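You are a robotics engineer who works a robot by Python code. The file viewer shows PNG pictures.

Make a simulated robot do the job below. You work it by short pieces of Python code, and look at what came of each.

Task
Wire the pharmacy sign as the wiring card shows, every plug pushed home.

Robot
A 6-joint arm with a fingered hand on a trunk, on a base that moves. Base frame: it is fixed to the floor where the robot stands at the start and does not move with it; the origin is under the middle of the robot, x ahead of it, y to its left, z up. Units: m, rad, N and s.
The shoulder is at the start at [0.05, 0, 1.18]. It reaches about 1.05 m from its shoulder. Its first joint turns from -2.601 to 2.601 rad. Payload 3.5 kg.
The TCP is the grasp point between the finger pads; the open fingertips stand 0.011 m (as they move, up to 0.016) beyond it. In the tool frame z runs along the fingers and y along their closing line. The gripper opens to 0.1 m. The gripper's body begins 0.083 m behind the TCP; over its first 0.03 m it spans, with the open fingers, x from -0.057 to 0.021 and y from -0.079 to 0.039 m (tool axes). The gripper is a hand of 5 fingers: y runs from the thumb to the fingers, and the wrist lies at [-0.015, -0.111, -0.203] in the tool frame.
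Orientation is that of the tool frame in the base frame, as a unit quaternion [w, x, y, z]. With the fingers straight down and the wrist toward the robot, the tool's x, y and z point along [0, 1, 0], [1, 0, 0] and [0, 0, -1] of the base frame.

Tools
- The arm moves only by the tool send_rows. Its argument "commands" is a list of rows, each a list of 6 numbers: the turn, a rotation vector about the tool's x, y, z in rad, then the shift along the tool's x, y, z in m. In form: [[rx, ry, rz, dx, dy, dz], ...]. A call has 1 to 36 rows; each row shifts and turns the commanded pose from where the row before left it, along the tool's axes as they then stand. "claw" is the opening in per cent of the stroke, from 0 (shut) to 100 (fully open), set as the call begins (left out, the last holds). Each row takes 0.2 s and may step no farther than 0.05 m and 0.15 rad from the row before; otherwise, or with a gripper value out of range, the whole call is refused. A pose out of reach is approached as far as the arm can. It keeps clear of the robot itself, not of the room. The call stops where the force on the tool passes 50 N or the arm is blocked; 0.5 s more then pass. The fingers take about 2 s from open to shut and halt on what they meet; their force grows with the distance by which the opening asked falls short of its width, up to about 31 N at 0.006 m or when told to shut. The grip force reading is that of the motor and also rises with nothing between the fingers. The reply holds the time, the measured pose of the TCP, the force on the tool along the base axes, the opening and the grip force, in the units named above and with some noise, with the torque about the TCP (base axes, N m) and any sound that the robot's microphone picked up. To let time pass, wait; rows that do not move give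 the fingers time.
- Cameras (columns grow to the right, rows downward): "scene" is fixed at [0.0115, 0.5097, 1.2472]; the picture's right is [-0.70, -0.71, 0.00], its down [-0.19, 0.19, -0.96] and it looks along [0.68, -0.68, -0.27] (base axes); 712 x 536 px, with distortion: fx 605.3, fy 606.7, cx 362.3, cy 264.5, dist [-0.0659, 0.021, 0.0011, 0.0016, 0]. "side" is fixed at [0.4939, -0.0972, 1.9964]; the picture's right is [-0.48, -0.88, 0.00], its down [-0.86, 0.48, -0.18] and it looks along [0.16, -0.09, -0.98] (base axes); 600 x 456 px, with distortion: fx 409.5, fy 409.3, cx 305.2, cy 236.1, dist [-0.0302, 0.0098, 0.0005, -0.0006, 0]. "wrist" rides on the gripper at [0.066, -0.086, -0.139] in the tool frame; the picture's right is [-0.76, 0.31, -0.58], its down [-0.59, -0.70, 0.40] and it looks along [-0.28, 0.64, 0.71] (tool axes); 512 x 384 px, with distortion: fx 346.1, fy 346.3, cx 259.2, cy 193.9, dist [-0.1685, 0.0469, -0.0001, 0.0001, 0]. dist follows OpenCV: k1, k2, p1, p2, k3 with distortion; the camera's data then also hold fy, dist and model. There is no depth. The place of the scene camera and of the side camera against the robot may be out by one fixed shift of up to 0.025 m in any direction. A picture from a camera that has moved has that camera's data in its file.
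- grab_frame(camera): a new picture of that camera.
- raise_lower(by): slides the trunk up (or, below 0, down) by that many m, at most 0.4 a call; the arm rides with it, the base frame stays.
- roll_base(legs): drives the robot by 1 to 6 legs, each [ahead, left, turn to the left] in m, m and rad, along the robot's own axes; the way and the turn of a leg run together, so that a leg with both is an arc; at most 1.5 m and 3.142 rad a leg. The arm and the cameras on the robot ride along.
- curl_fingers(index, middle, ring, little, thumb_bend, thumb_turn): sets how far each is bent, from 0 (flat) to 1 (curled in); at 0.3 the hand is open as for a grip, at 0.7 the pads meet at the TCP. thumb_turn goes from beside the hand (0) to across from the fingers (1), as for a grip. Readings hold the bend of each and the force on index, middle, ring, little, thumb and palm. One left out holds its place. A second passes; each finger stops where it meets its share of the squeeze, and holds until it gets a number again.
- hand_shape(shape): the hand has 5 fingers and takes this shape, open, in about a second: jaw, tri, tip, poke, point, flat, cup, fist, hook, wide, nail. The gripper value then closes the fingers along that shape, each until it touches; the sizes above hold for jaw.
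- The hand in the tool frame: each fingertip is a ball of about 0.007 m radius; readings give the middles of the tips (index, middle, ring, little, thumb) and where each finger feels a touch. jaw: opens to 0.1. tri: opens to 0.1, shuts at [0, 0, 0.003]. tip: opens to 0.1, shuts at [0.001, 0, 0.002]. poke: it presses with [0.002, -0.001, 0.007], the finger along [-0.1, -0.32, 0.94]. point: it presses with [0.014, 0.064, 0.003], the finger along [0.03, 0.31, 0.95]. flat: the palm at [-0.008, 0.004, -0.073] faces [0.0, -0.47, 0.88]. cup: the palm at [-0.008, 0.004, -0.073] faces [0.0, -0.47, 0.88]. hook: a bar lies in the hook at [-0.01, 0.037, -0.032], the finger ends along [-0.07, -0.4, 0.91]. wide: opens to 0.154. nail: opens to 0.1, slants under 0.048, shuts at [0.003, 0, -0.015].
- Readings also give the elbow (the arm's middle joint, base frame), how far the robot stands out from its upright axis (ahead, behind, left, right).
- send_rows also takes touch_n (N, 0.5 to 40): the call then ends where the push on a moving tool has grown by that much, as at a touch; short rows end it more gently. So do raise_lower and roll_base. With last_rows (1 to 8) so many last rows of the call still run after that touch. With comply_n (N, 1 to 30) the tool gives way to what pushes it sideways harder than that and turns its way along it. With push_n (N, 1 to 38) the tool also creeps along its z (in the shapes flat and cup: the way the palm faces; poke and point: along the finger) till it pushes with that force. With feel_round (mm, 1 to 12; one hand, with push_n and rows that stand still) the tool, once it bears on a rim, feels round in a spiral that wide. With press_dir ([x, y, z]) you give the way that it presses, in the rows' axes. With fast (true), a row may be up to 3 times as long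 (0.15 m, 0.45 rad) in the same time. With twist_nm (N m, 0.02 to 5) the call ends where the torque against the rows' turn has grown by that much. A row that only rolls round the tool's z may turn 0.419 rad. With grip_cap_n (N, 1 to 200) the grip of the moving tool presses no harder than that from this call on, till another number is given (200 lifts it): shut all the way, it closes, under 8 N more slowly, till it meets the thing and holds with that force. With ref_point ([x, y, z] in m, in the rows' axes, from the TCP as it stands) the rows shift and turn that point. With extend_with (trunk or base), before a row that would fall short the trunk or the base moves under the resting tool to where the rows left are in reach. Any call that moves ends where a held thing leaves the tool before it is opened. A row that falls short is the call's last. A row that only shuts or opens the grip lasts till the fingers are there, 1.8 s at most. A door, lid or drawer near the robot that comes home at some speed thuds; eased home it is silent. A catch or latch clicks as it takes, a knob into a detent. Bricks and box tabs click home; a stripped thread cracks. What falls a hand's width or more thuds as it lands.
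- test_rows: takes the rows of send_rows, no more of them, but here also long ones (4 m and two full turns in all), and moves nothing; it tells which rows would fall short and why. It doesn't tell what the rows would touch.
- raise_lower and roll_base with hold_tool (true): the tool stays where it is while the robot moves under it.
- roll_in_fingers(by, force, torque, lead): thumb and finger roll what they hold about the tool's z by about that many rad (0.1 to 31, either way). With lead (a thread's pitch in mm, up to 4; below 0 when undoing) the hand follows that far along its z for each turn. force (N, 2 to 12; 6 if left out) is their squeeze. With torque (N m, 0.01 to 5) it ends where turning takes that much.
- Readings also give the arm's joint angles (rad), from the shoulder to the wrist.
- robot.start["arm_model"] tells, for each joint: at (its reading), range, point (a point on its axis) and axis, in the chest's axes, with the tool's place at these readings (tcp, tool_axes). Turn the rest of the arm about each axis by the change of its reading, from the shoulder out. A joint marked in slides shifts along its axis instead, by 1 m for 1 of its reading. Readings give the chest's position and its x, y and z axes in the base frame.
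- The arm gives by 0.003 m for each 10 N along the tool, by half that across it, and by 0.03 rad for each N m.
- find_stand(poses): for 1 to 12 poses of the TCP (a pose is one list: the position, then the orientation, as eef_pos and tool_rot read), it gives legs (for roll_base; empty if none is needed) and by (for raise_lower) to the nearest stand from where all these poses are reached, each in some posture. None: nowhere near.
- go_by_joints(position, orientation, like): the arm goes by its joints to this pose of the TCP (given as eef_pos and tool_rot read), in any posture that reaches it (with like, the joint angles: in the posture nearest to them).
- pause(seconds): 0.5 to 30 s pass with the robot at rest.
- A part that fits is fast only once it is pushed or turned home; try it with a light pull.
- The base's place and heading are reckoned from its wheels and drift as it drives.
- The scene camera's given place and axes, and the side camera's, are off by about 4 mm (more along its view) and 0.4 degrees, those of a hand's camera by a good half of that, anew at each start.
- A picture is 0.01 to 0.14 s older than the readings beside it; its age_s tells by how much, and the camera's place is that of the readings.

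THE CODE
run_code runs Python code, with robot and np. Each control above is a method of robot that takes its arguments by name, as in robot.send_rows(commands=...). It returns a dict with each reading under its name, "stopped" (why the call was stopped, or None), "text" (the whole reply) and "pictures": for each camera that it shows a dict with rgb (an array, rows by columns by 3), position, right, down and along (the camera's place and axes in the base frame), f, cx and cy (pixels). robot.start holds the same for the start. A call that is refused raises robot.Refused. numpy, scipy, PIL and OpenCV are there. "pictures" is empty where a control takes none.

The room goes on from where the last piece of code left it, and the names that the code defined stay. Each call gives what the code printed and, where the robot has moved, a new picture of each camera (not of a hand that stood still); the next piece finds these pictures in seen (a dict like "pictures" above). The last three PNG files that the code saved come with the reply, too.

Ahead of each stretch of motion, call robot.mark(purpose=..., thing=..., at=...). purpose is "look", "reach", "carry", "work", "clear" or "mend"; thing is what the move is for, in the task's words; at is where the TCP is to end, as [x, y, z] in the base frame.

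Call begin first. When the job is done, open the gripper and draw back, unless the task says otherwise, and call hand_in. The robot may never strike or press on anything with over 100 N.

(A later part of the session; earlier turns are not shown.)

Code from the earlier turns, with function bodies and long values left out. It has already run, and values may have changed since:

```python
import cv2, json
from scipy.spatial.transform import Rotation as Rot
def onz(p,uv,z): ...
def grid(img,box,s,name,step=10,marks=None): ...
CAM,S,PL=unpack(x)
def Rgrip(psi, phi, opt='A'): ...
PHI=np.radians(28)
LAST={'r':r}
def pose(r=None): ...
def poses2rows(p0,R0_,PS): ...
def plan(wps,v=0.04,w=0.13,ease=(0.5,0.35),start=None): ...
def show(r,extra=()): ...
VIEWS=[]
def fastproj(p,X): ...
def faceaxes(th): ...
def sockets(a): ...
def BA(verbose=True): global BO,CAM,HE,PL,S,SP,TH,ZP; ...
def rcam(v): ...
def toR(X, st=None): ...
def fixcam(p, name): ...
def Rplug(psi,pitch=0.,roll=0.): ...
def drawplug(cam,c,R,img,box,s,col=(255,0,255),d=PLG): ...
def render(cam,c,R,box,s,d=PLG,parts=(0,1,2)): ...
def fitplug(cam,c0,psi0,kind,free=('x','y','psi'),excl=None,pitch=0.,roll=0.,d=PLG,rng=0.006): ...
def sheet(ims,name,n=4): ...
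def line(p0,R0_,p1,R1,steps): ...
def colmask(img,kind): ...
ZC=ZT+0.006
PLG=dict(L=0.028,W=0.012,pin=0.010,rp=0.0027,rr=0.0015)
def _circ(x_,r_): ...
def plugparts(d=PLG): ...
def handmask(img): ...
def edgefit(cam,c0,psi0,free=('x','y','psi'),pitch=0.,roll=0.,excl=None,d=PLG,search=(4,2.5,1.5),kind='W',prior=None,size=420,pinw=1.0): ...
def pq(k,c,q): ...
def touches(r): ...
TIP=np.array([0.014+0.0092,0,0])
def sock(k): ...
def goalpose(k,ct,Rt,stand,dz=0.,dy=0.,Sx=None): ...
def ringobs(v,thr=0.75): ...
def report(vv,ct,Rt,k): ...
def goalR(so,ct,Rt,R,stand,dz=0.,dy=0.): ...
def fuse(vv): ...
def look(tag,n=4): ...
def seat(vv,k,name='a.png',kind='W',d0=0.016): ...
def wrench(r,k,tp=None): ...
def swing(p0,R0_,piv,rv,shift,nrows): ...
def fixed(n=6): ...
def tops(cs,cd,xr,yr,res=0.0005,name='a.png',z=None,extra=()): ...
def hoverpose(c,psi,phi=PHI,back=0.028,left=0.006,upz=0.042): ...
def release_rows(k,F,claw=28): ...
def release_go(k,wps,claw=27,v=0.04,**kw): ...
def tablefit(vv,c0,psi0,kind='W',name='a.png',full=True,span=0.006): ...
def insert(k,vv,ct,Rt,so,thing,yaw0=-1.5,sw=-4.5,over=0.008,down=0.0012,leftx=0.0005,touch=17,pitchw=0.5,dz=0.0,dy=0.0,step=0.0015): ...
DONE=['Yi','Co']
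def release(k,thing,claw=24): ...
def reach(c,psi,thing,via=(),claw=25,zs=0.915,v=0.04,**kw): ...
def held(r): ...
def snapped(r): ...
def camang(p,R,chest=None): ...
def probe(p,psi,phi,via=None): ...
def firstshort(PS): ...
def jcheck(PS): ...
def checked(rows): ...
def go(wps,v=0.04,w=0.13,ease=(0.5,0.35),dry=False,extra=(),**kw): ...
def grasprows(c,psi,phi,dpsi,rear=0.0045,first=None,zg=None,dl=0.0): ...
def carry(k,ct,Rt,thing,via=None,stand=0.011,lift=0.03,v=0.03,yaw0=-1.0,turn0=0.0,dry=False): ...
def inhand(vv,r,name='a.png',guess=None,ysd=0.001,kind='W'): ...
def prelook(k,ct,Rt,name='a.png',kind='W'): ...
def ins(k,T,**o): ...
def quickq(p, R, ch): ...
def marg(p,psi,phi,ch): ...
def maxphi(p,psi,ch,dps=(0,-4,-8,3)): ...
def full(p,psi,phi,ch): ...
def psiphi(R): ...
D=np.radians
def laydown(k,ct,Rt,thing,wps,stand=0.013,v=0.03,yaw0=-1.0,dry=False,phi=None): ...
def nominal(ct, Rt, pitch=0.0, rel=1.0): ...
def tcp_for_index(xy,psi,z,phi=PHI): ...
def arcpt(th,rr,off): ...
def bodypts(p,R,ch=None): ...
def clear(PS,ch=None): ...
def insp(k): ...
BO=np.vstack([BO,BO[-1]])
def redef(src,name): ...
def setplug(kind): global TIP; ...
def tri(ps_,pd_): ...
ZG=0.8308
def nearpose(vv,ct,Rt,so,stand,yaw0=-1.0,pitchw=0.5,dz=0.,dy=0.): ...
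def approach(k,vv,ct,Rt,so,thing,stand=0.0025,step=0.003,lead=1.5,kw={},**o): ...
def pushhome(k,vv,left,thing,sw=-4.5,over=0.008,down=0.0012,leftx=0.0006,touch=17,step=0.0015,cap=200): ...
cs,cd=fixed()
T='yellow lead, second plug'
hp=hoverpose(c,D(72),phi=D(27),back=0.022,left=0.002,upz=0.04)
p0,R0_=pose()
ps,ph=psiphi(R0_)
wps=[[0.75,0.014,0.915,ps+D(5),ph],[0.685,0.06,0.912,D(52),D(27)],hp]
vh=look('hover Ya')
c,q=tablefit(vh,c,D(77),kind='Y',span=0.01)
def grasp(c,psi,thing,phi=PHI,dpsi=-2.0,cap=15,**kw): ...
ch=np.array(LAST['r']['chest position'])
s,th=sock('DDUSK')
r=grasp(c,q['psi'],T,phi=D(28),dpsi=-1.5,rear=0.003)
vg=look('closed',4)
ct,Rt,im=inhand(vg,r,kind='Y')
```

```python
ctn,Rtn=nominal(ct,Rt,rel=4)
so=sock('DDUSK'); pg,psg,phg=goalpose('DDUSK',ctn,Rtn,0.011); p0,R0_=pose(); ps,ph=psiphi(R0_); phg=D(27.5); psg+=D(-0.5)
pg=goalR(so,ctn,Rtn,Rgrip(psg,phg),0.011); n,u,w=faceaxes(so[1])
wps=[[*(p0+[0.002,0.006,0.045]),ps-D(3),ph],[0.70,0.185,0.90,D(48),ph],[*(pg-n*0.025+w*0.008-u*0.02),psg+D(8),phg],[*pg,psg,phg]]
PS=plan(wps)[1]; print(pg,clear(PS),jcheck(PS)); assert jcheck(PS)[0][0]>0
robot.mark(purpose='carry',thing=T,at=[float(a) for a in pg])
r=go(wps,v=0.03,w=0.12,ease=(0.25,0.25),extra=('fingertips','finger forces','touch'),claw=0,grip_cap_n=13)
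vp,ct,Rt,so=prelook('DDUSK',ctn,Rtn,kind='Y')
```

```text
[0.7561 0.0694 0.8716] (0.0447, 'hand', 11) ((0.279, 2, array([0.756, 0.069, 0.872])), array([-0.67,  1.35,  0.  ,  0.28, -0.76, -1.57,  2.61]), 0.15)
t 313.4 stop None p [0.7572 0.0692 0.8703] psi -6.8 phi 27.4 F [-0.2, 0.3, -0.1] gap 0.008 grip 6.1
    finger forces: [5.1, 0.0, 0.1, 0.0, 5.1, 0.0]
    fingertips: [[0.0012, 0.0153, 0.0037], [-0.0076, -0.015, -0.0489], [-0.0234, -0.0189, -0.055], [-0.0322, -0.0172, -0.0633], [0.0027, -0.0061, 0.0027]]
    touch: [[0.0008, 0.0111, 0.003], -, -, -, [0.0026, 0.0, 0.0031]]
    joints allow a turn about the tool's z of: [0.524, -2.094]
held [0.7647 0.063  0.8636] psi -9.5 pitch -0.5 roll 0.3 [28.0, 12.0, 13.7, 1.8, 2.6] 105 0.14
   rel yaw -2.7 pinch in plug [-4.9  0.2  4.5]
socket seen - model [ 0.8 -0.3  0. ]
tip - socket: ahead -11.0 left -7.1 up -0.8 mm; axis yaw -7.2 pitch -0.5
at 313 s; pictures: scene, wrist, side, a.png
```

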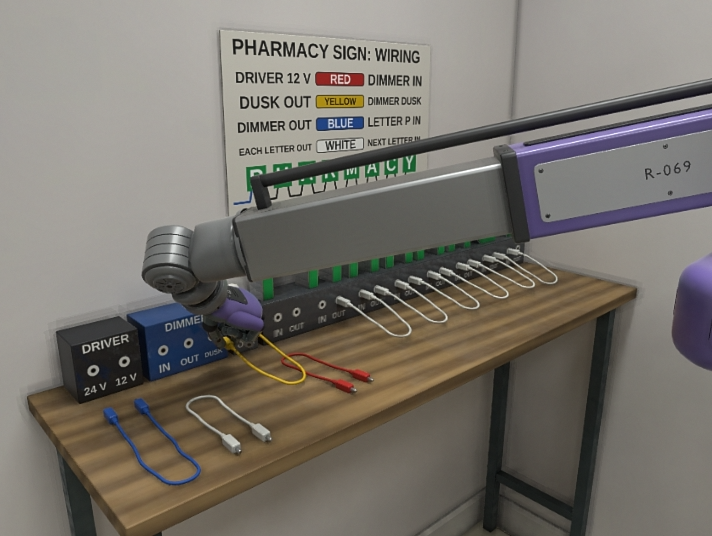

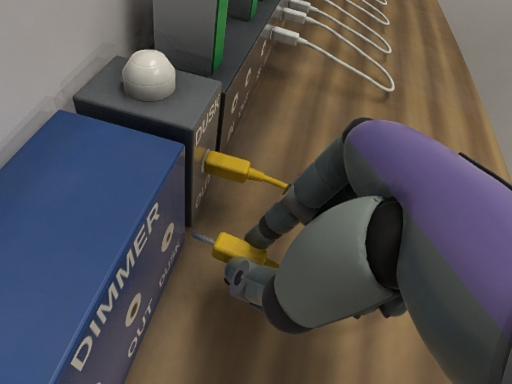

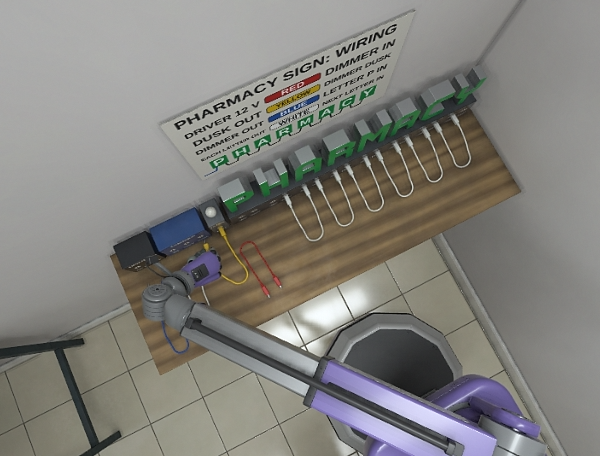

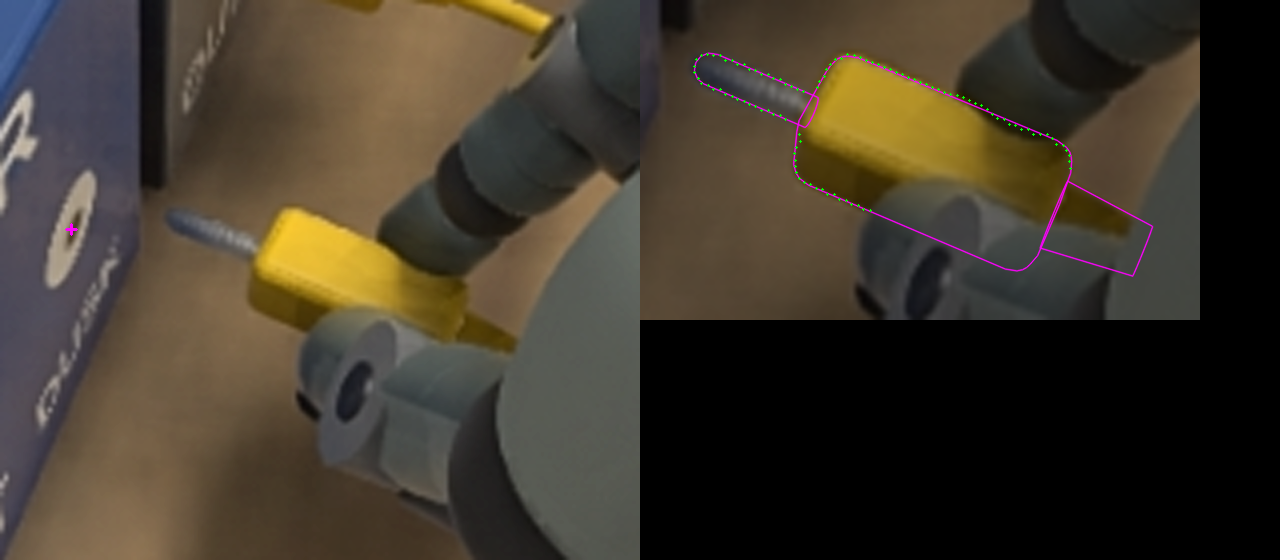

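```python
r=approach('DDUSK',vp,ct,Rt,so,T,lead=1.3,pitchw=0.3)
vp,ct,Rt,so=prelook('DDUSK',ct,Rt,kind='Y')
def crosscheck(k,kind,pits=(-2,0,2)):
    global cs,cd,vp
    cs,cd=fixed(12); vp=look('pre '+k,8); p,R=vp['pose']; cam=rcam(vp); ex=handmask(vp['rgb']); s,th=sock(k); n,u,w=faceaxes(th)
    sw_=onz(cam,vp['rings'][k],s[2])[0] if k in vp['rings'] else s; c0=p+R@ct; uv=fastproj(cs,c0[None])[0].astype(int); box=np.array([uv[0]-20,uv[1]-18,uv[0]+25,uv[1]+20]); ims=[]; out={}
    for pit in tuple(pits)+(None,):
        im=np.clip(cv2.resize(cs['rgb'][box[1]:box[3],box[0]:box[2]],None,fx=14,fy=14,interpolation=cv2.INTER_CUBIC)*1.4,0,255).astype(np.uint8)
        if pit is not None:
            c1,q1,_=edgefit(cam,c0,th-D(1),pitch=D(pit),free=('x','y','z','psi','roll'),excl=ex,search=(3,2,1.5,1.2),kind=kind,prior=lambda c,Rp,q:np.array([(c[2]-c0[2])/0.0007,q['roll']/0.1]))
            d=c1+q1['R']@TIP-sw_; print(pit,'yaw %.1f roll %.1f'%(np.degrees(q1['psi']-th),np.degrees(q1['roll'])),'tip',(np.array([d@n,-d@u,d[2]])*1000).round(1),q1['n'],round(q1['err'],3),c1)
            drawplug(cs,c1,q1['R'],im,box,14); out[pit]=(R.T@(c1-p),R.T@q1['R'])
        ims.append(im)
    sheet(ims,'c.png',2); return out
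cc=crosscheck('DDUSK','Y')
```

```text
t 314.5 stop None p [0.7656 0.0719 0.8716] psi -0.7 phi 27.5 F [-1.7, -0.7, 0.1] gap 0.0079 grip 5.9
    finger forces: [5.1, 0.0, 0.0, 0.0, 5.1, 0.0]
    fingertips: [[0.0012, 0.0153, 0.0037], [-0.0076, -0.015, -0.0489], [-0.0234, -0.0189, -0.055], [-0.0322, -0.0172, -0.0633], [0.0027, -0.0061, 0.0027]]
    touch: [[0.0014, 0.0108, 0.0032], -, -, -, [0.0028, -0.0001, 0.0029]]
    joints allow a turn about the tool's z of: [0.698, -1.92]
held [0.7739 0.0676 0.8648] psi -2.5 pitch 2.6 roll 1.5 [28.0, 12.0, 13.7, 1.8, 2.6] 101 0.12
   rel yaw -1.8 pinch in plug [-4.4  0.2  4.4]
socket seen - model [ 1.4 -0.3  0. ]
tip - socket: ahead -2.4 left 1.2 up 1.9 mm; axis yaw -0.2 pitch 2.6
-2 yaw -2.8 roll 1.0 tip [-2.3 -0.  -0.3] 101 0.125 [0.774  0.0676 0.8649]
0 yaw -1.6 roll 0.8 tip [-2.3  0.5  0.6] 103 0.152 [0.7739 0.0676 0.8648]
2 yaw -0.6 roll 0.7 tip [-2.3  1.   1.6] 102 0.153 [0.7739 0.0676 0.8648]
at 315 s; pictures: scene, wrist, side, a.png, c.png
```

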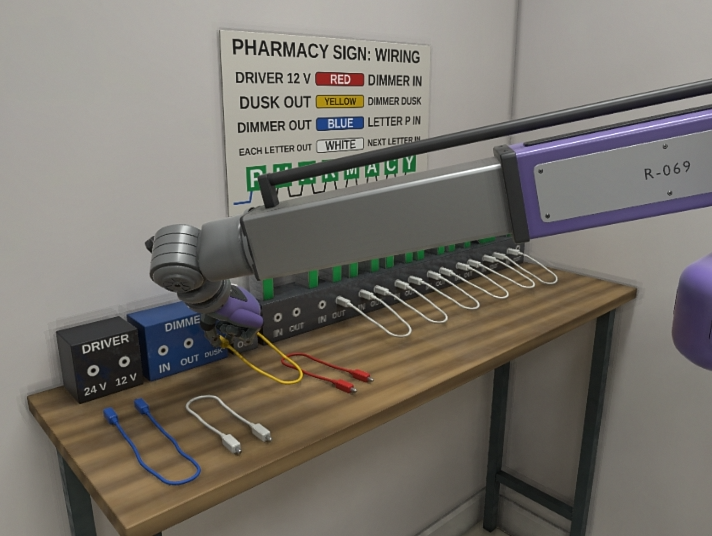

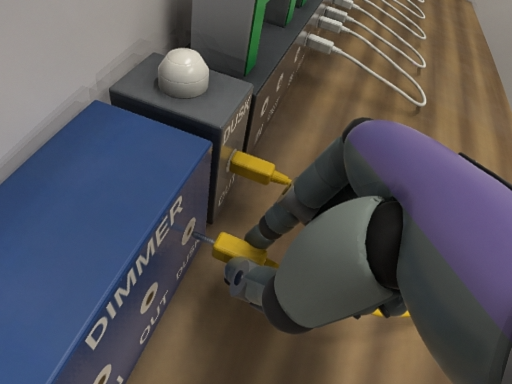

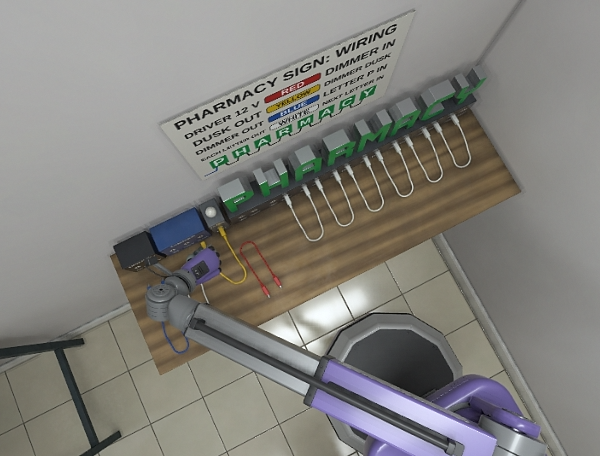

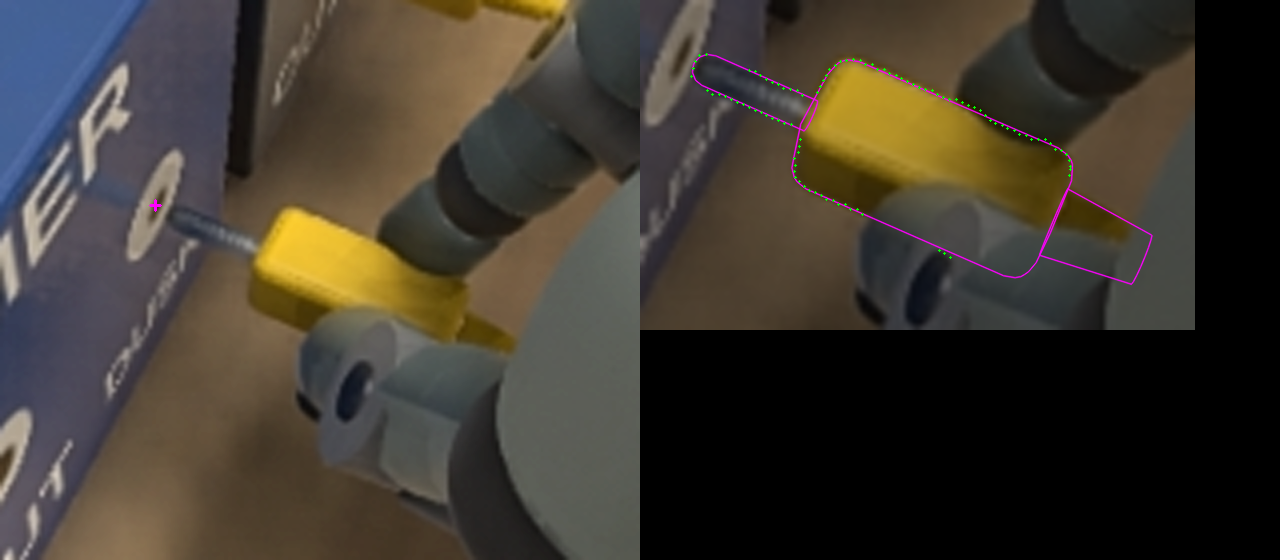

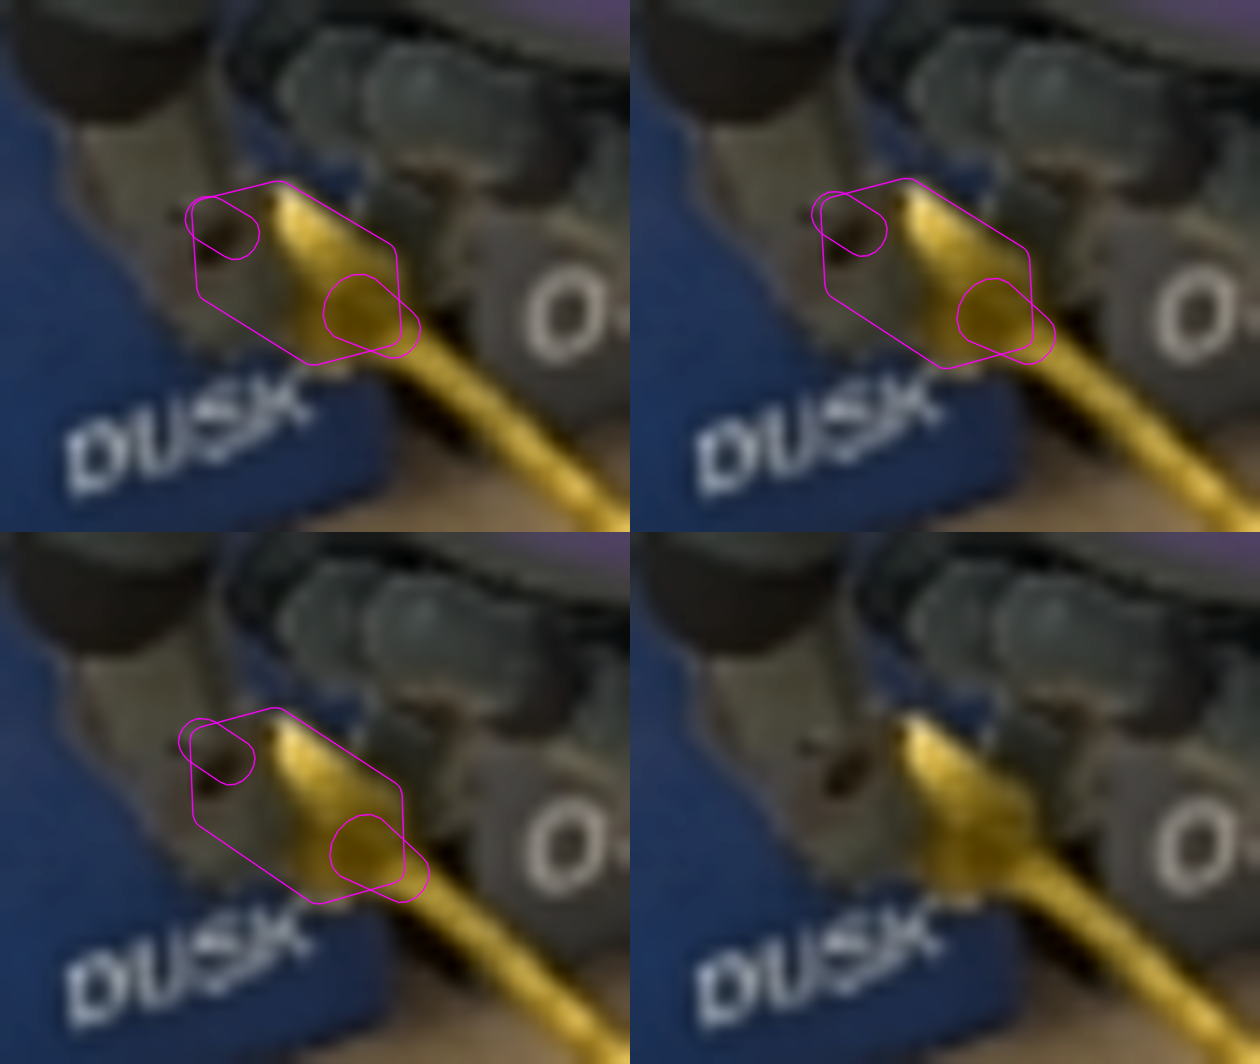

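```python
def feed(k,vv,ct,Rt,thing,depth=0.005,touch=4.0,yaw0=-1.0,pitchw=0.5,dz=0.,dy=0.):
    so=report(vv,ct,Rt,k); n,u,w=faceaxes(so[1]); p0,R0_=vv['pose']; d0=float((so[0]-(p0+R0_@(ct+Rt@TIP)))@n)
    st=min(d0,0.002); p1,R1=nearpose(vv,ct,Rt,so,st,yaw0=yaw0,pitchw=pitchw,dz=dz,dy=dy); m=int(np.ceil((st+depth)/0.0014))
    PS=[(p1,R1)]+[(p1+n*d,R1) for d in np.arange(1,m+1)*(st+depth)/m]
    robot.mark(purpose='work',thing=thing,at=[float(a) for a in p1+n*(st+PLG['pin'])])
    r=show(robot.send_rows(commands=poses2rows(p0,R0_,PS),touch_n=touch),('fingertips','finger forces'))
    v2=look('half '+k,3); p,R=v2['pose']; got=float((p+R@(ct+Rt@TIP)-so[0])@n); print('depth %.1f'%(got*1000),'F',r['ft_force']); return r,v2,got
ct,Rt=cc[0]
r,v2,got=feed('DDUSK',vp,ct,Rt,T,depth=0.0052,dz=-0.0002,dy=-0.0001)
if got>0.0038 and abs(r['ft_force'][0])<4: r=pushhome('DDUSK',v2,PLG['pin']-got,T,sw=-5,over=0.007)
else: grid(v2['rgb'],(170,200,290,300),6,'b.png')
```

```text
socket seen - model [ 1.4 -0.3  0. ]
tip - socket: ahead -2.3 left 0.5 up 0.6 mm; axis yaw -1.6 pitch -0.0
t 316.5 stop None p [0.7728 0.072  0.8703] psi -0.3 phi 27.5 F [-2.4, 0.9, -0.3] gap 0.0098 grip 8.9
    finger forces: [6.4, 0.0, 0.1, 0.0, 6.5, 0.0]
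    fingertips: [[-0.0002, 0.0167, 0.0031], [-0.0076, -0.015, -0.0489], [-0.0234, -0.0189, -0.055], [-0.0322, -0.0172, -0.0633], [0.0035, -0.0046, 0.0016]]
    touch: [[0.0014, 0.0131, 0.0021], -, -, -, [0.002, 0.0007, 0.0017]]
    joints allow a turn about the tool's z of: [0.698, -1.92]
depth 3.8 F [-2.4, 0.9, -0.3]
t 319.6 stop None p [0.7837 0.0745 0.8692] psi -5.1 phi 27.4 F [-13.5, -0.4, 2.1] gap 0.007 grip 30.3
    finger forces: [29.4, 0.1, 0.0, 0.0, 27.9, 0.1]
    fingertips: [[0.0002, 0.0168, 0.0027], [-0.0076, -0.015, -0.0489], [-0.0234, -0.0189, -0.055], [-0.0322, -0.0172, -0.0633], [0.0013, -0.0037, 0.0007]]
    touch: [[0.0007, 0.0142, 0.002], -, -, -, [0.0008, 0.0023, 0.001]]
    joints allow a turn about the tool's z of: [0.524, -1.92]
    heard: snap
on tool: F(n,left,up) [-13.5  -0.9   2.1] M at mouth [0.031 0.003 0.04 ]
at 320 s; pictures: scene, wrist, side, b.png
```

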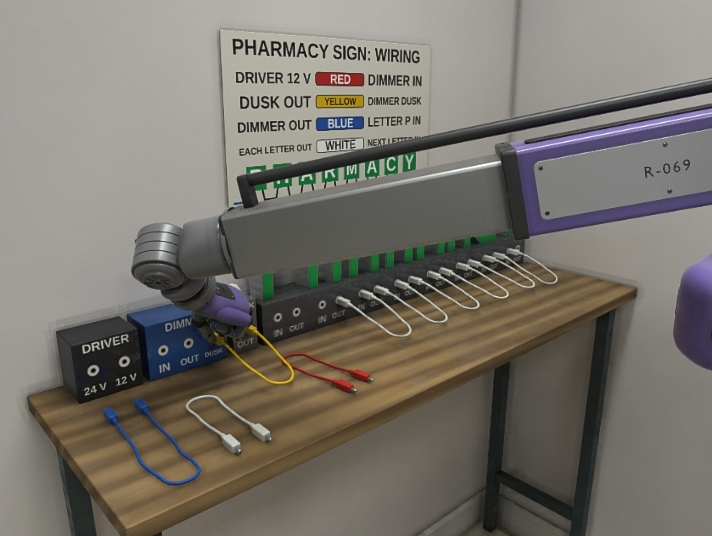

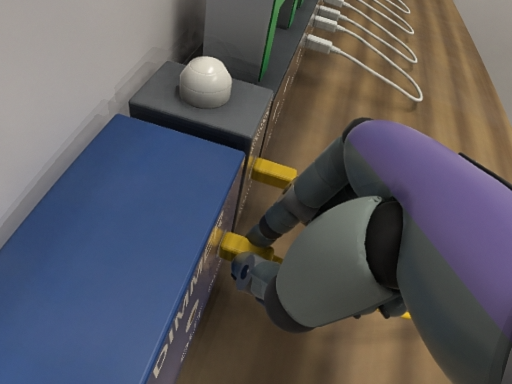

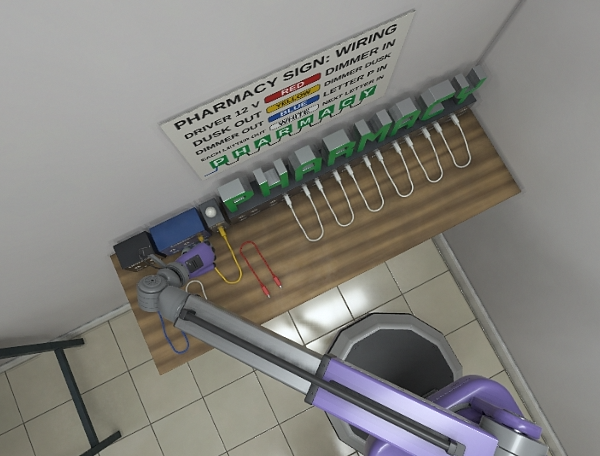

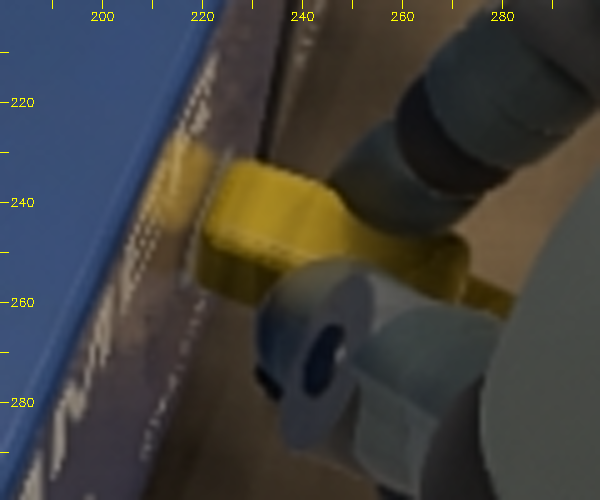

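```python
r=release('DDUSK',T,claw=23); setplug('W'); print(DONE)
T='plug of the seventh white lead'
c=toR(PL['W1a']); p0,R0_=pose(); ps,ph=psiphi(R0_)
hp=hoverpose(c,D(174),phi=D(28),back=0.024,left=0.003,upz=0.04)
wps=[[0.752,0.078,0.918,ps+D(8),ph],[0.68,0.135,0.925,D(80),D(28)],[0.615,0.172,0.905,D(160),D(28)],hp]
PS=plan(wps)[1]; print(np.round(hp,3),clear(PS)); go(wps,dry=True)
cs,cd=fixed(); tops(cs,cd,(0.52,0.80),(0.30,-0.09))
```

```text
t 321.1 stop None p [0.7756 0.0694 0.8849] psi -4.9 phi 27.6 F [0.0, -0.6, -0.4] gap 0.0255 grip 0.1
    finger forces: [0.1, 0.0, 0.1, 0.1, 0.0, 0.0]
    joints allow a turn about the tool's z of: [0.524, -1.92]
['Yi', 'Co', 'Ci', 'A2o', 'A2i', 'Mo', 'Mi', 'Ro', 'Ri', 'A1o', 'A1i', 'Ho', 'KOUT', 'DDUSK']
[0.603 0.176 0.872 3.037 0.489] (0.0473, 'hand', 0)
26 rows ((0.224, 6, array([0.603, 0.176, 0.872])), array([-0.48,  1.33,  0.  ,  0.23,  0.81, -1.39, -1.  ]), 0.26)
every row is in reach
at 321 s; pictures: scene, wrist, side, a.png
```

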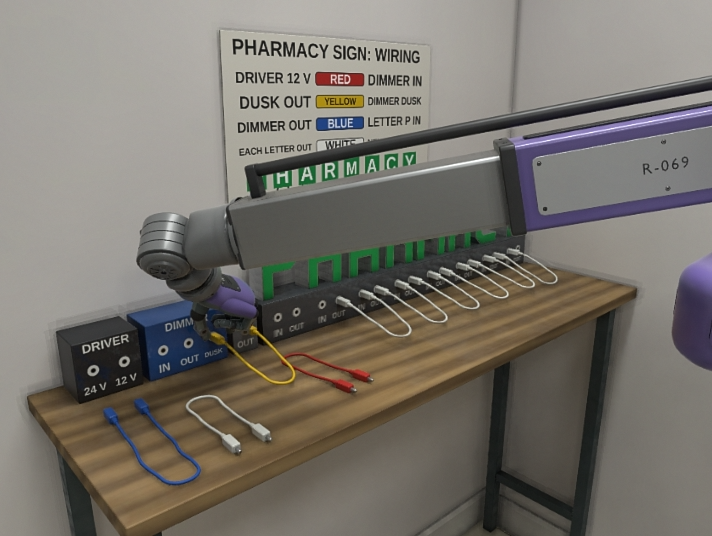

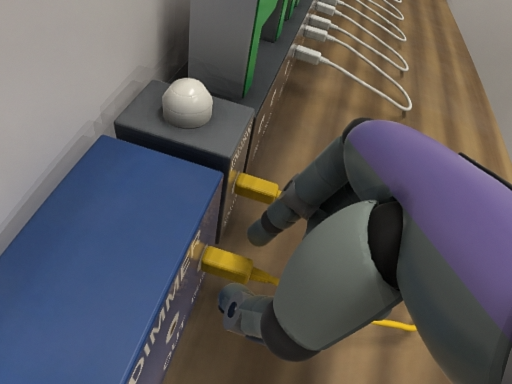

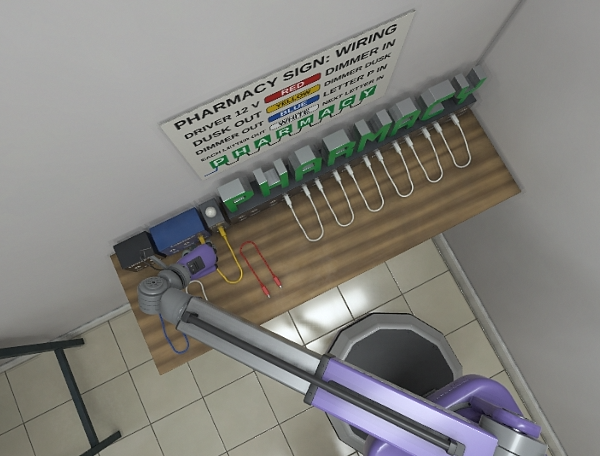

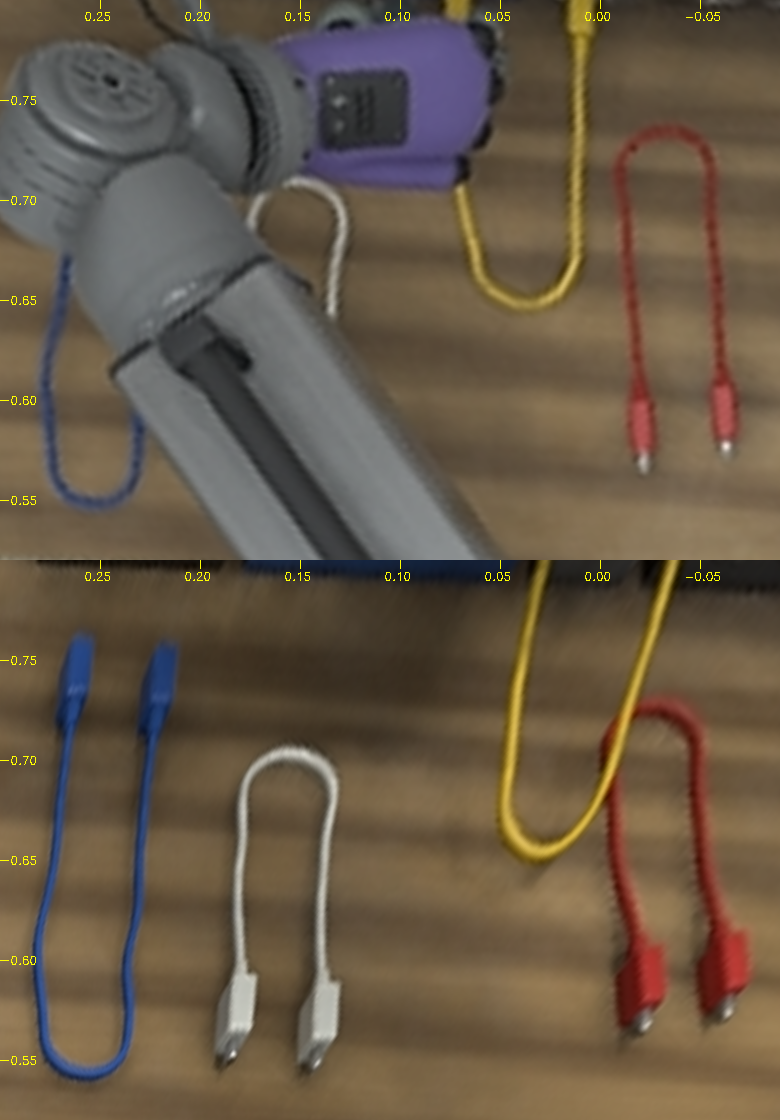

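```python
robot.mark(purpose='reach',thing=T,at=[float(c[0]),float(c[1]),ZG])
r=go(wps,claw=25,w=0.14)
vh=look('hover W1a'); c,q=tablefit(vh,c,D(176),kind='W',span=0.008)
```

```text
t 326.5 stop None p [0.6031 0.1762 0.8722] psi 173.9 phi 27.7 F [-0.6, 0.2, -0.2] gap 0.0253 grip 0.1
    joints allow a turn about the tool's z of: [2.793, -0.175]
table [0.574  0.1824 0.8265] psi 174.5 pitch -0.3 roll -1.8 [28.0, 12.0, 9.2, 2.7, 2.6] 99 0.13
at 326 s; pictures: scene, wrist, side, a.png
```

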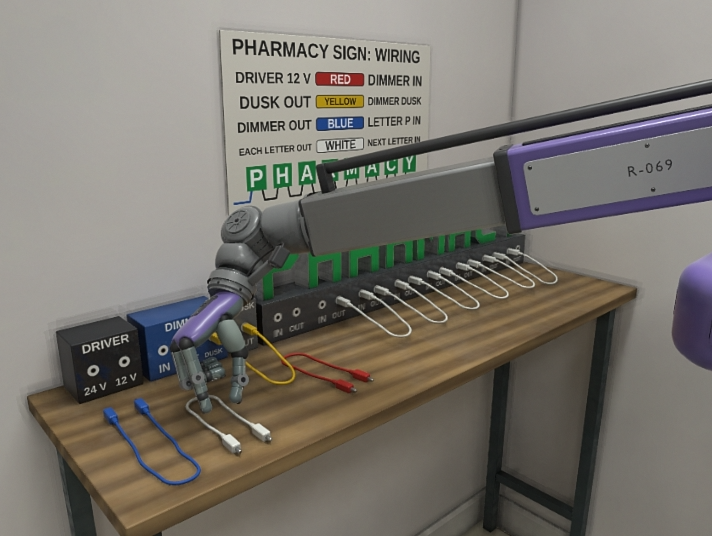

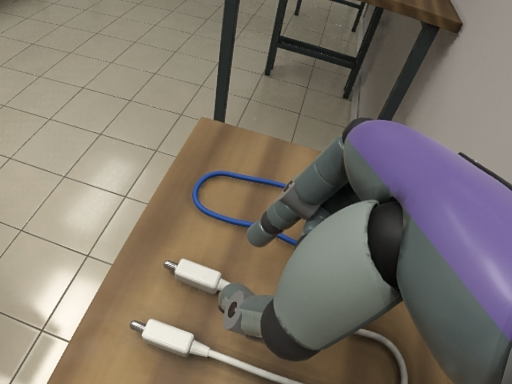

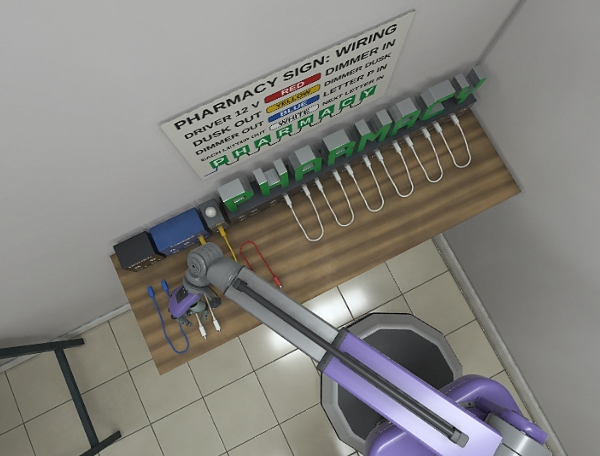

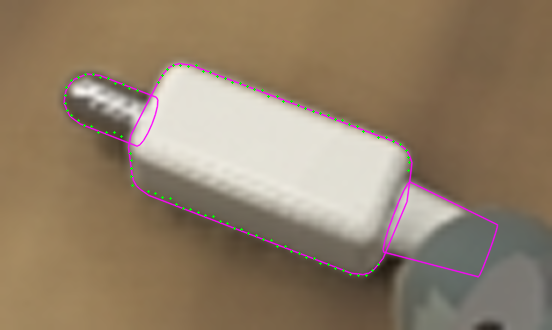

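```python
r=grasp(c,q['psi'],T,phi=D(28),dpsi=-2,rear=0.003)
vg=look('closed',4); ct,Rt,im=inhand(vg,r,kind='W'); ctn,Rtn=nominal(ct,Rt,rel=1,pitch=3.5)
p0,R0_=pose(); ps,ph=psiphi(R0_); ps=ps%(2*np.pi); sy=sock('Hi')[0][1]
wps=[[p0[0]+0.003,p0[1],0.885,ps-D(2),ph],[0.595,0.172,1.03,D(150),D(27)],[0.63,0.15,1.155,D(108),D(26)],[0.705,0.03,1.15,D(35),D(24)],[0.737,sy+0.108,1.118,D(-3),D(24)]]
print(np.degrees(psiphi(R0_)),clear(plan(wps)[1])); go(wps,v=0.035,ease=(0.3,0.25),dry=True)
```

```text
t 328.0 stop None p [0.5801 0.1796 0.8322] psi 172.7 phi 28.4 F [1.3, -1.0, 6.6] gap 0.0252 grip 0.2
    finger forces: [0.0, 0.1, 0.0, 0.0, 5.7, 0.1]
    touch: [-, -, -, -, [-0.0046, -0.021, 0.0113]]
    joints allow a turn about the tool's z of: [2.793, -0.349]
aimed [0.5792 0.1803 0.8308]
t 330.8 stop None p [0.5807 0.182  0.8309] psi 172.8 phi 28.3 F [0.4, -0.1, 3.4] gap 0.0072 grip 14.8
    mean force: [0.23, -1.67, 5.46]
    finger forces: [16.3, 0.1, 0.0, 0.1, 18.6, 0.1]
    fingertips: [[0.001, 0.0144, 0.0028], [-0.0091, -0.0147, -0.0379], [-0.0247, -0.0191, -0.0473], [-0.0311, -0.0187, -0.0581], [0.0024, -0.006, 0.0033]]
    touch: [[0.0015, 0.011, 0.0026], -, -, -, [0.0019, -0.0018, 0.0044]]
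    joints allow a turn about the tool's z of: [2.793, -0.349]
held [0.5753 0.1875 0.825 ] psi 173.2 pitch 1.7 roll 1.2 [28.0, 12.0, 9.2, 2.7, 2.6] 76 0.03
   rel yaw 0.5 pinch in plug [-3.2  0.4  3.9]
[172.7709  28.2996] (0.1089, 'cam', 26)
28 rows ((0.286, 4, array([ 0.737, -0.05 ,  1.118])), array([-0.53,  1.7 ,  0.  ,  0.18, -0.76, -1.72,  2.18]), 0.16)
every row is in reach
at 331 s; pictures: scene, wrist, side, a.png
```

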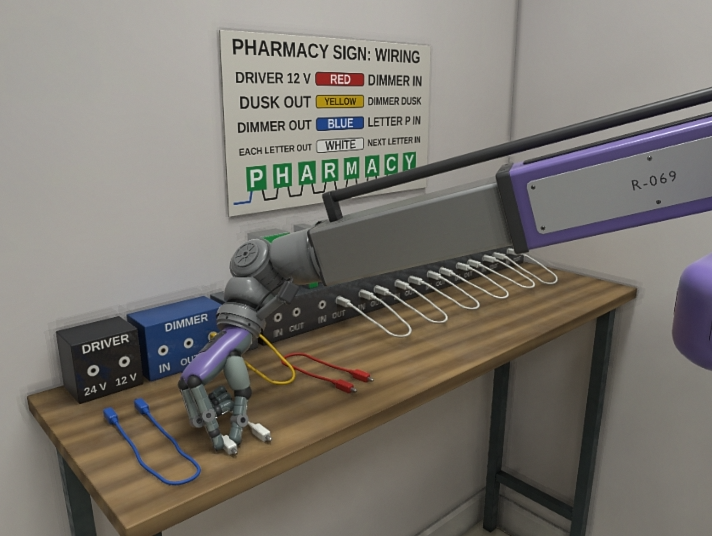

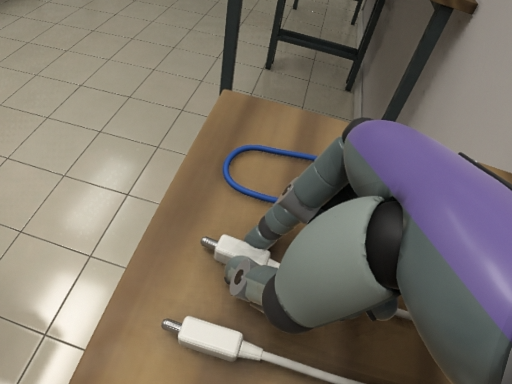

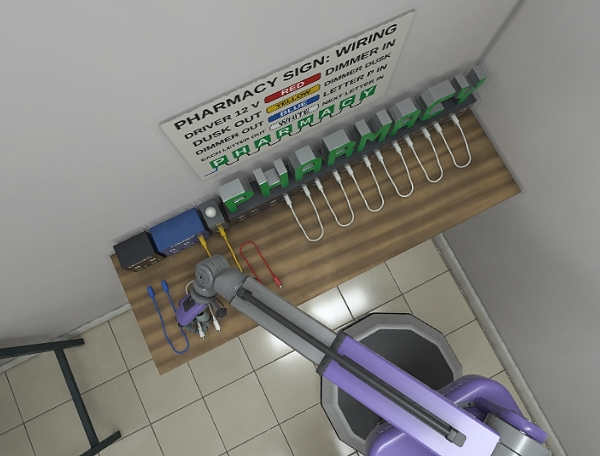

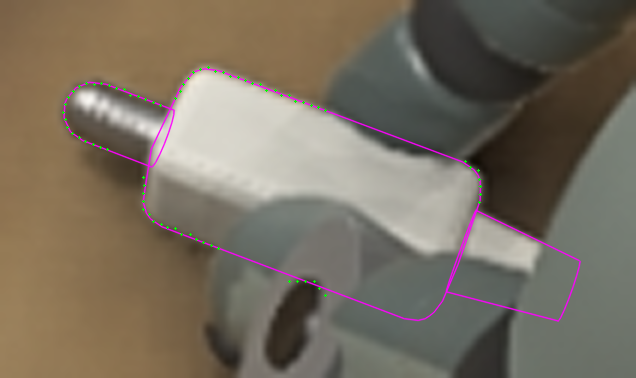

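```python
pg,_,_=goalpose('Hi',ctn,Rtn,0.013)
robot.mark(purpose='carry',thing=T,at=[float(a) for a in pg])
r=go(wps,v=0.035,ease=(0.3,0.25),extra=('fingertips','finger forces','touch'),claw=0,grip_cap_n=22)
cs,cd=fixed(1); grid(cs['rgb'],(230,80,430,400),2,'b.png')
vv=look('hang W1',1); ct,Rt,im=inhand(vv,r,kind='W',guess=(ctn,Rtn))
```

```text
t 336.8 stop None p [ 0.7354 -0.0501  1.1178] psi -3.2 phi 23.8 F [-0.3, -0.7, -1.3] gap 0.0064 grip 9.7
    finger forces: [9.6, 0.0, 0.0, 0.0, 9.6, 0.0]
    fingertips: [[0.001, 0.0144, 0.0028], [-0.0085, -0.015, -0.049], [-0.0229, -0.02, -0.0548], [-0.0318, -0.0167, -0.0627], [0.0029, -0.0067, 0.0021]]
    touch: [[0.0009, 0.0115, 0.0027], -, -, -, [0.0026, -0.0009, 0.003]]
    joints allow a turn about the tool's z of: [0.873, -4.887]
held [ 0.7416 -0.0558  1.1124] psi -5.3 pitch 3.3 roll 2.1 [28.0, 12.0, 9.2, 2.7, 2.6] 61 0.11
   rel yaw -2.1 pinch in plug [-3.5 -0.   4.3]
at 337 s; pictures: scene, wrist, side, b.png, a.png
```

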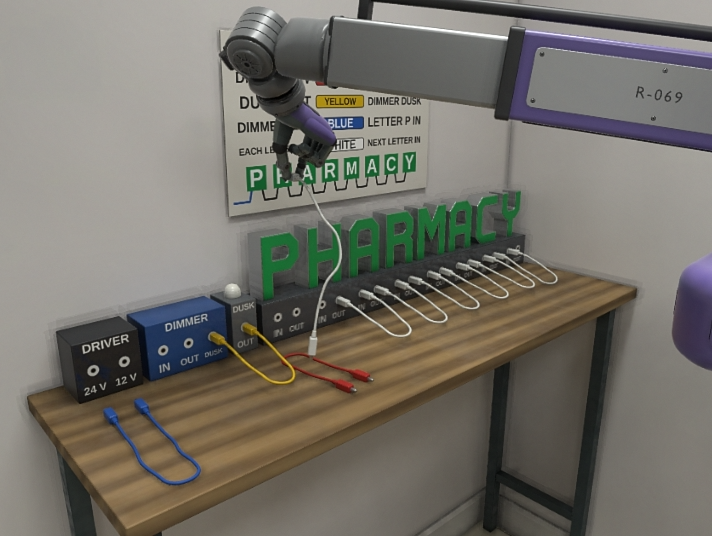

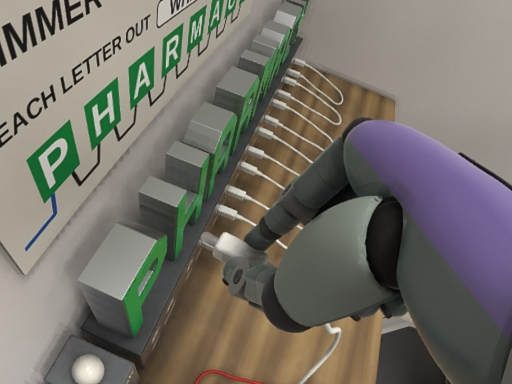

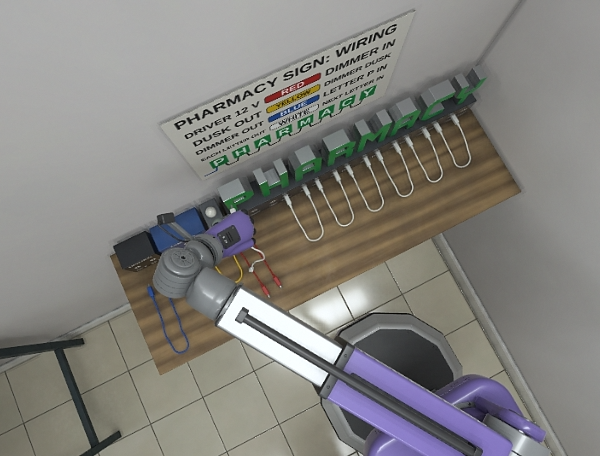

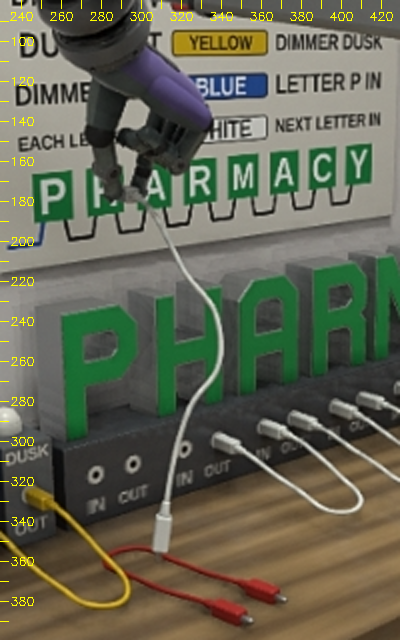

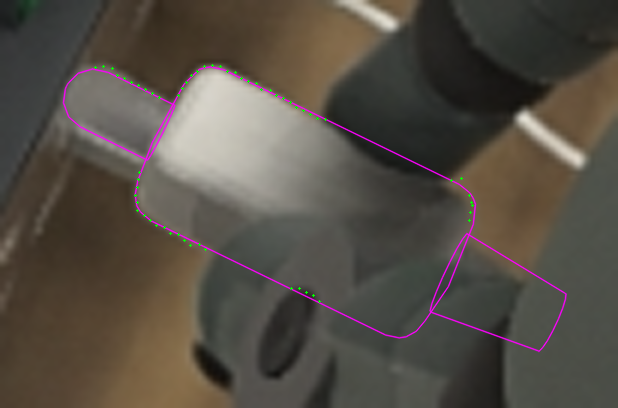

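```python
fp=tri((312,346),(252,269)); print('free plug',fp)
ctn,Rtn=ct,Rt
dy_=np.clip(-0.040-fp[1],-0.02,0.02); y0=pose()[0][1]+dy_
W=[[0.737,y0,1.07],[0.722,sy+0.048,0.97]]
laydown('Hi',ctn,Rtn,T,W,v=0.03,phi=D(23),dry=True)
r=laydown('Hi',ctn,Rtn,T,W,v=0.03,phi=D(23),stand=0.012)
vp,ct,Rt,so=prelook('Hi',ctn,Rtn,kind='W')
```

```text
free plug [ 0.6525 -0.0177  0.8689]
12 rows ((0.295, 4, array([ 0.736, -0.054,  1.108])), array([-0.38,  1.31,  0.  ,  0.16, -0.77, -1.32,  2.3 ]), 0.04)
every row is in reach
t 342.0 stop None p [ 0.7518 -0.1509  0.8695] psi -1.1 phi 23.1 F [-0.1, 0.8, -0.7] gap 0.0069 grip 9.3
    finger forces: [9.6, 0.0, 0.0, 0.1, 9.4, 0.0]
    fingertips: [[0.001, 0.0144, 0.0028], [-0.0085, -0.015, -0.049], [-0.0229, -0.02, -0.0548], [-0.0318, -0.0167, -0.0627], [0.0039, -0.0059, 0.0032]]
    touch: [[0.0018, 0.0108, 0.0033], -, -, -, [0.0028, -0.0005, 0.0031]]
    joints allow a turn about the tool's z of: [1.047, -1.571]
held [ 0.759  -0.1572  0.8637] psi -7.0 pitch 4.8 roll 4.5 [28.0, 12.0, 9.2, 2.7, 2.6] 70 0.07
   rel yaw -5.8 pinch in plug [-3.3  0.1  3.7]
socket seen - model [-0.9  0.1  0. ]
tip - socket: ahead -10.7 left -2.1 up 1.4 mm; axis yaw -4.7 pitch 4.8
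at 342 s; pictures: scene, wrist, side, a.png
```

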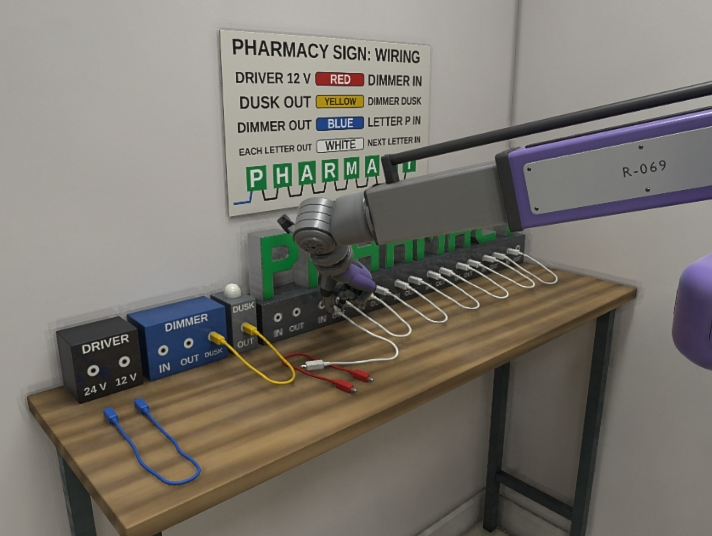

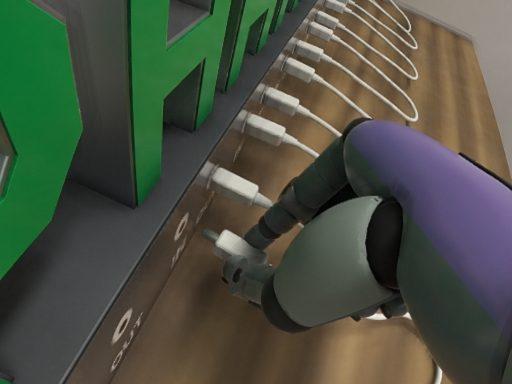

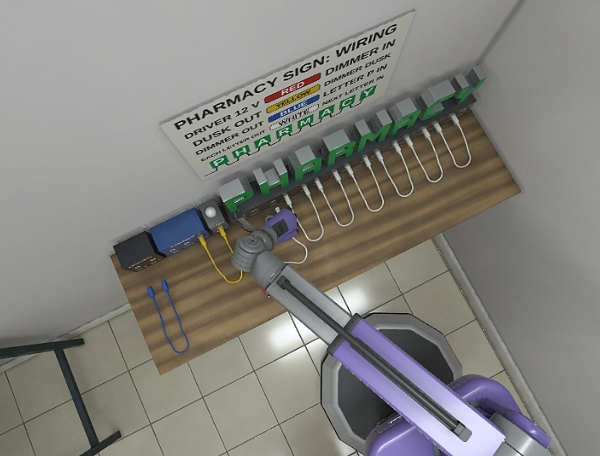

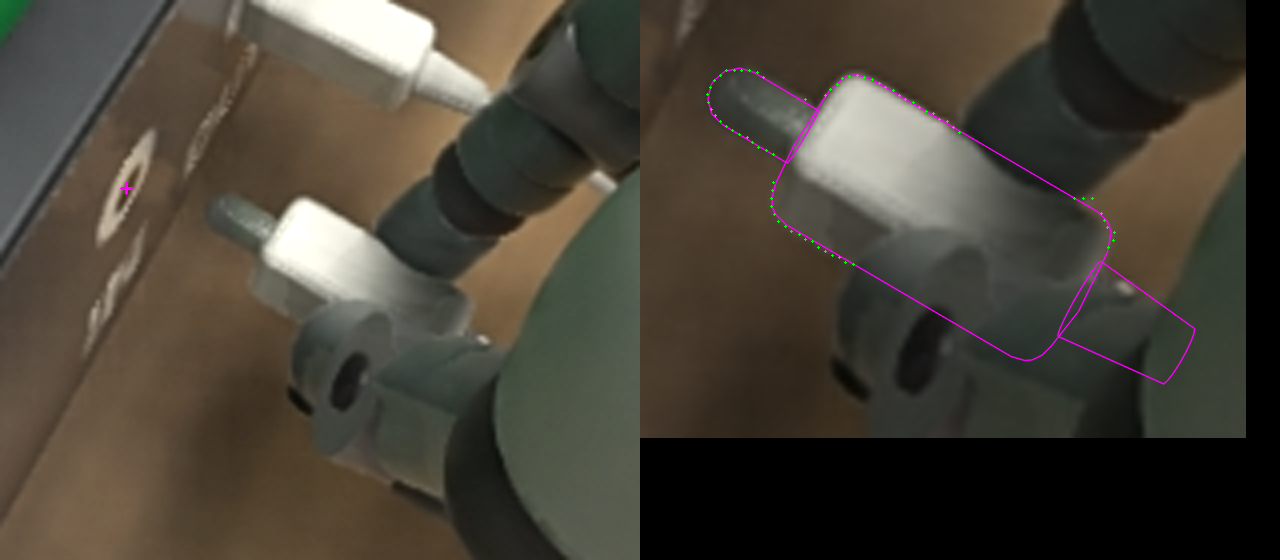

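```python
for pw in (0.4,0.6,0.8):
    p1,R1=nearpose(vp,ct,Rt,so,-0.012,yaw0=-2,pitchw=pw); n,u,w=faceaxes(so[1]); Dm=Rot.from_rotvec(w*D(-6)).as_matrix(); p2=so[0]+Dm@(p1-so[0])
    print(pw,np.degrees(psiphi(R1)).round(1),clear([(p1,R1)]),clear([(p2,Dm@R1)]))
print('earlier inserts:',[clear([v['pose']])[:2] for v in VIEWS if str(v.get('tag','')).startswith('in ')][-6:])
```

```text
0.4 [ 1.5 21.2] (0.0172, 'cam', 0) (0.0065, 'cam', 0)
0.6 [ 1.5 20.2] (0.0148, 'cam', 0) (0.0044, 'cam', 0)
0.8 [ 1.5 19.3] (0.0125, 'cam', 0) (0.0028, 'cam', 0)
earlier inserts: [(0.0043, 'cam'), (0.0096, 'cam'), (0.004, 'cam'), (0.0035, 'cam'), (0.0137, 'hand'), (0.0179, 'hand')]
at 342 s; pictures: none, as the robot has not moved
```

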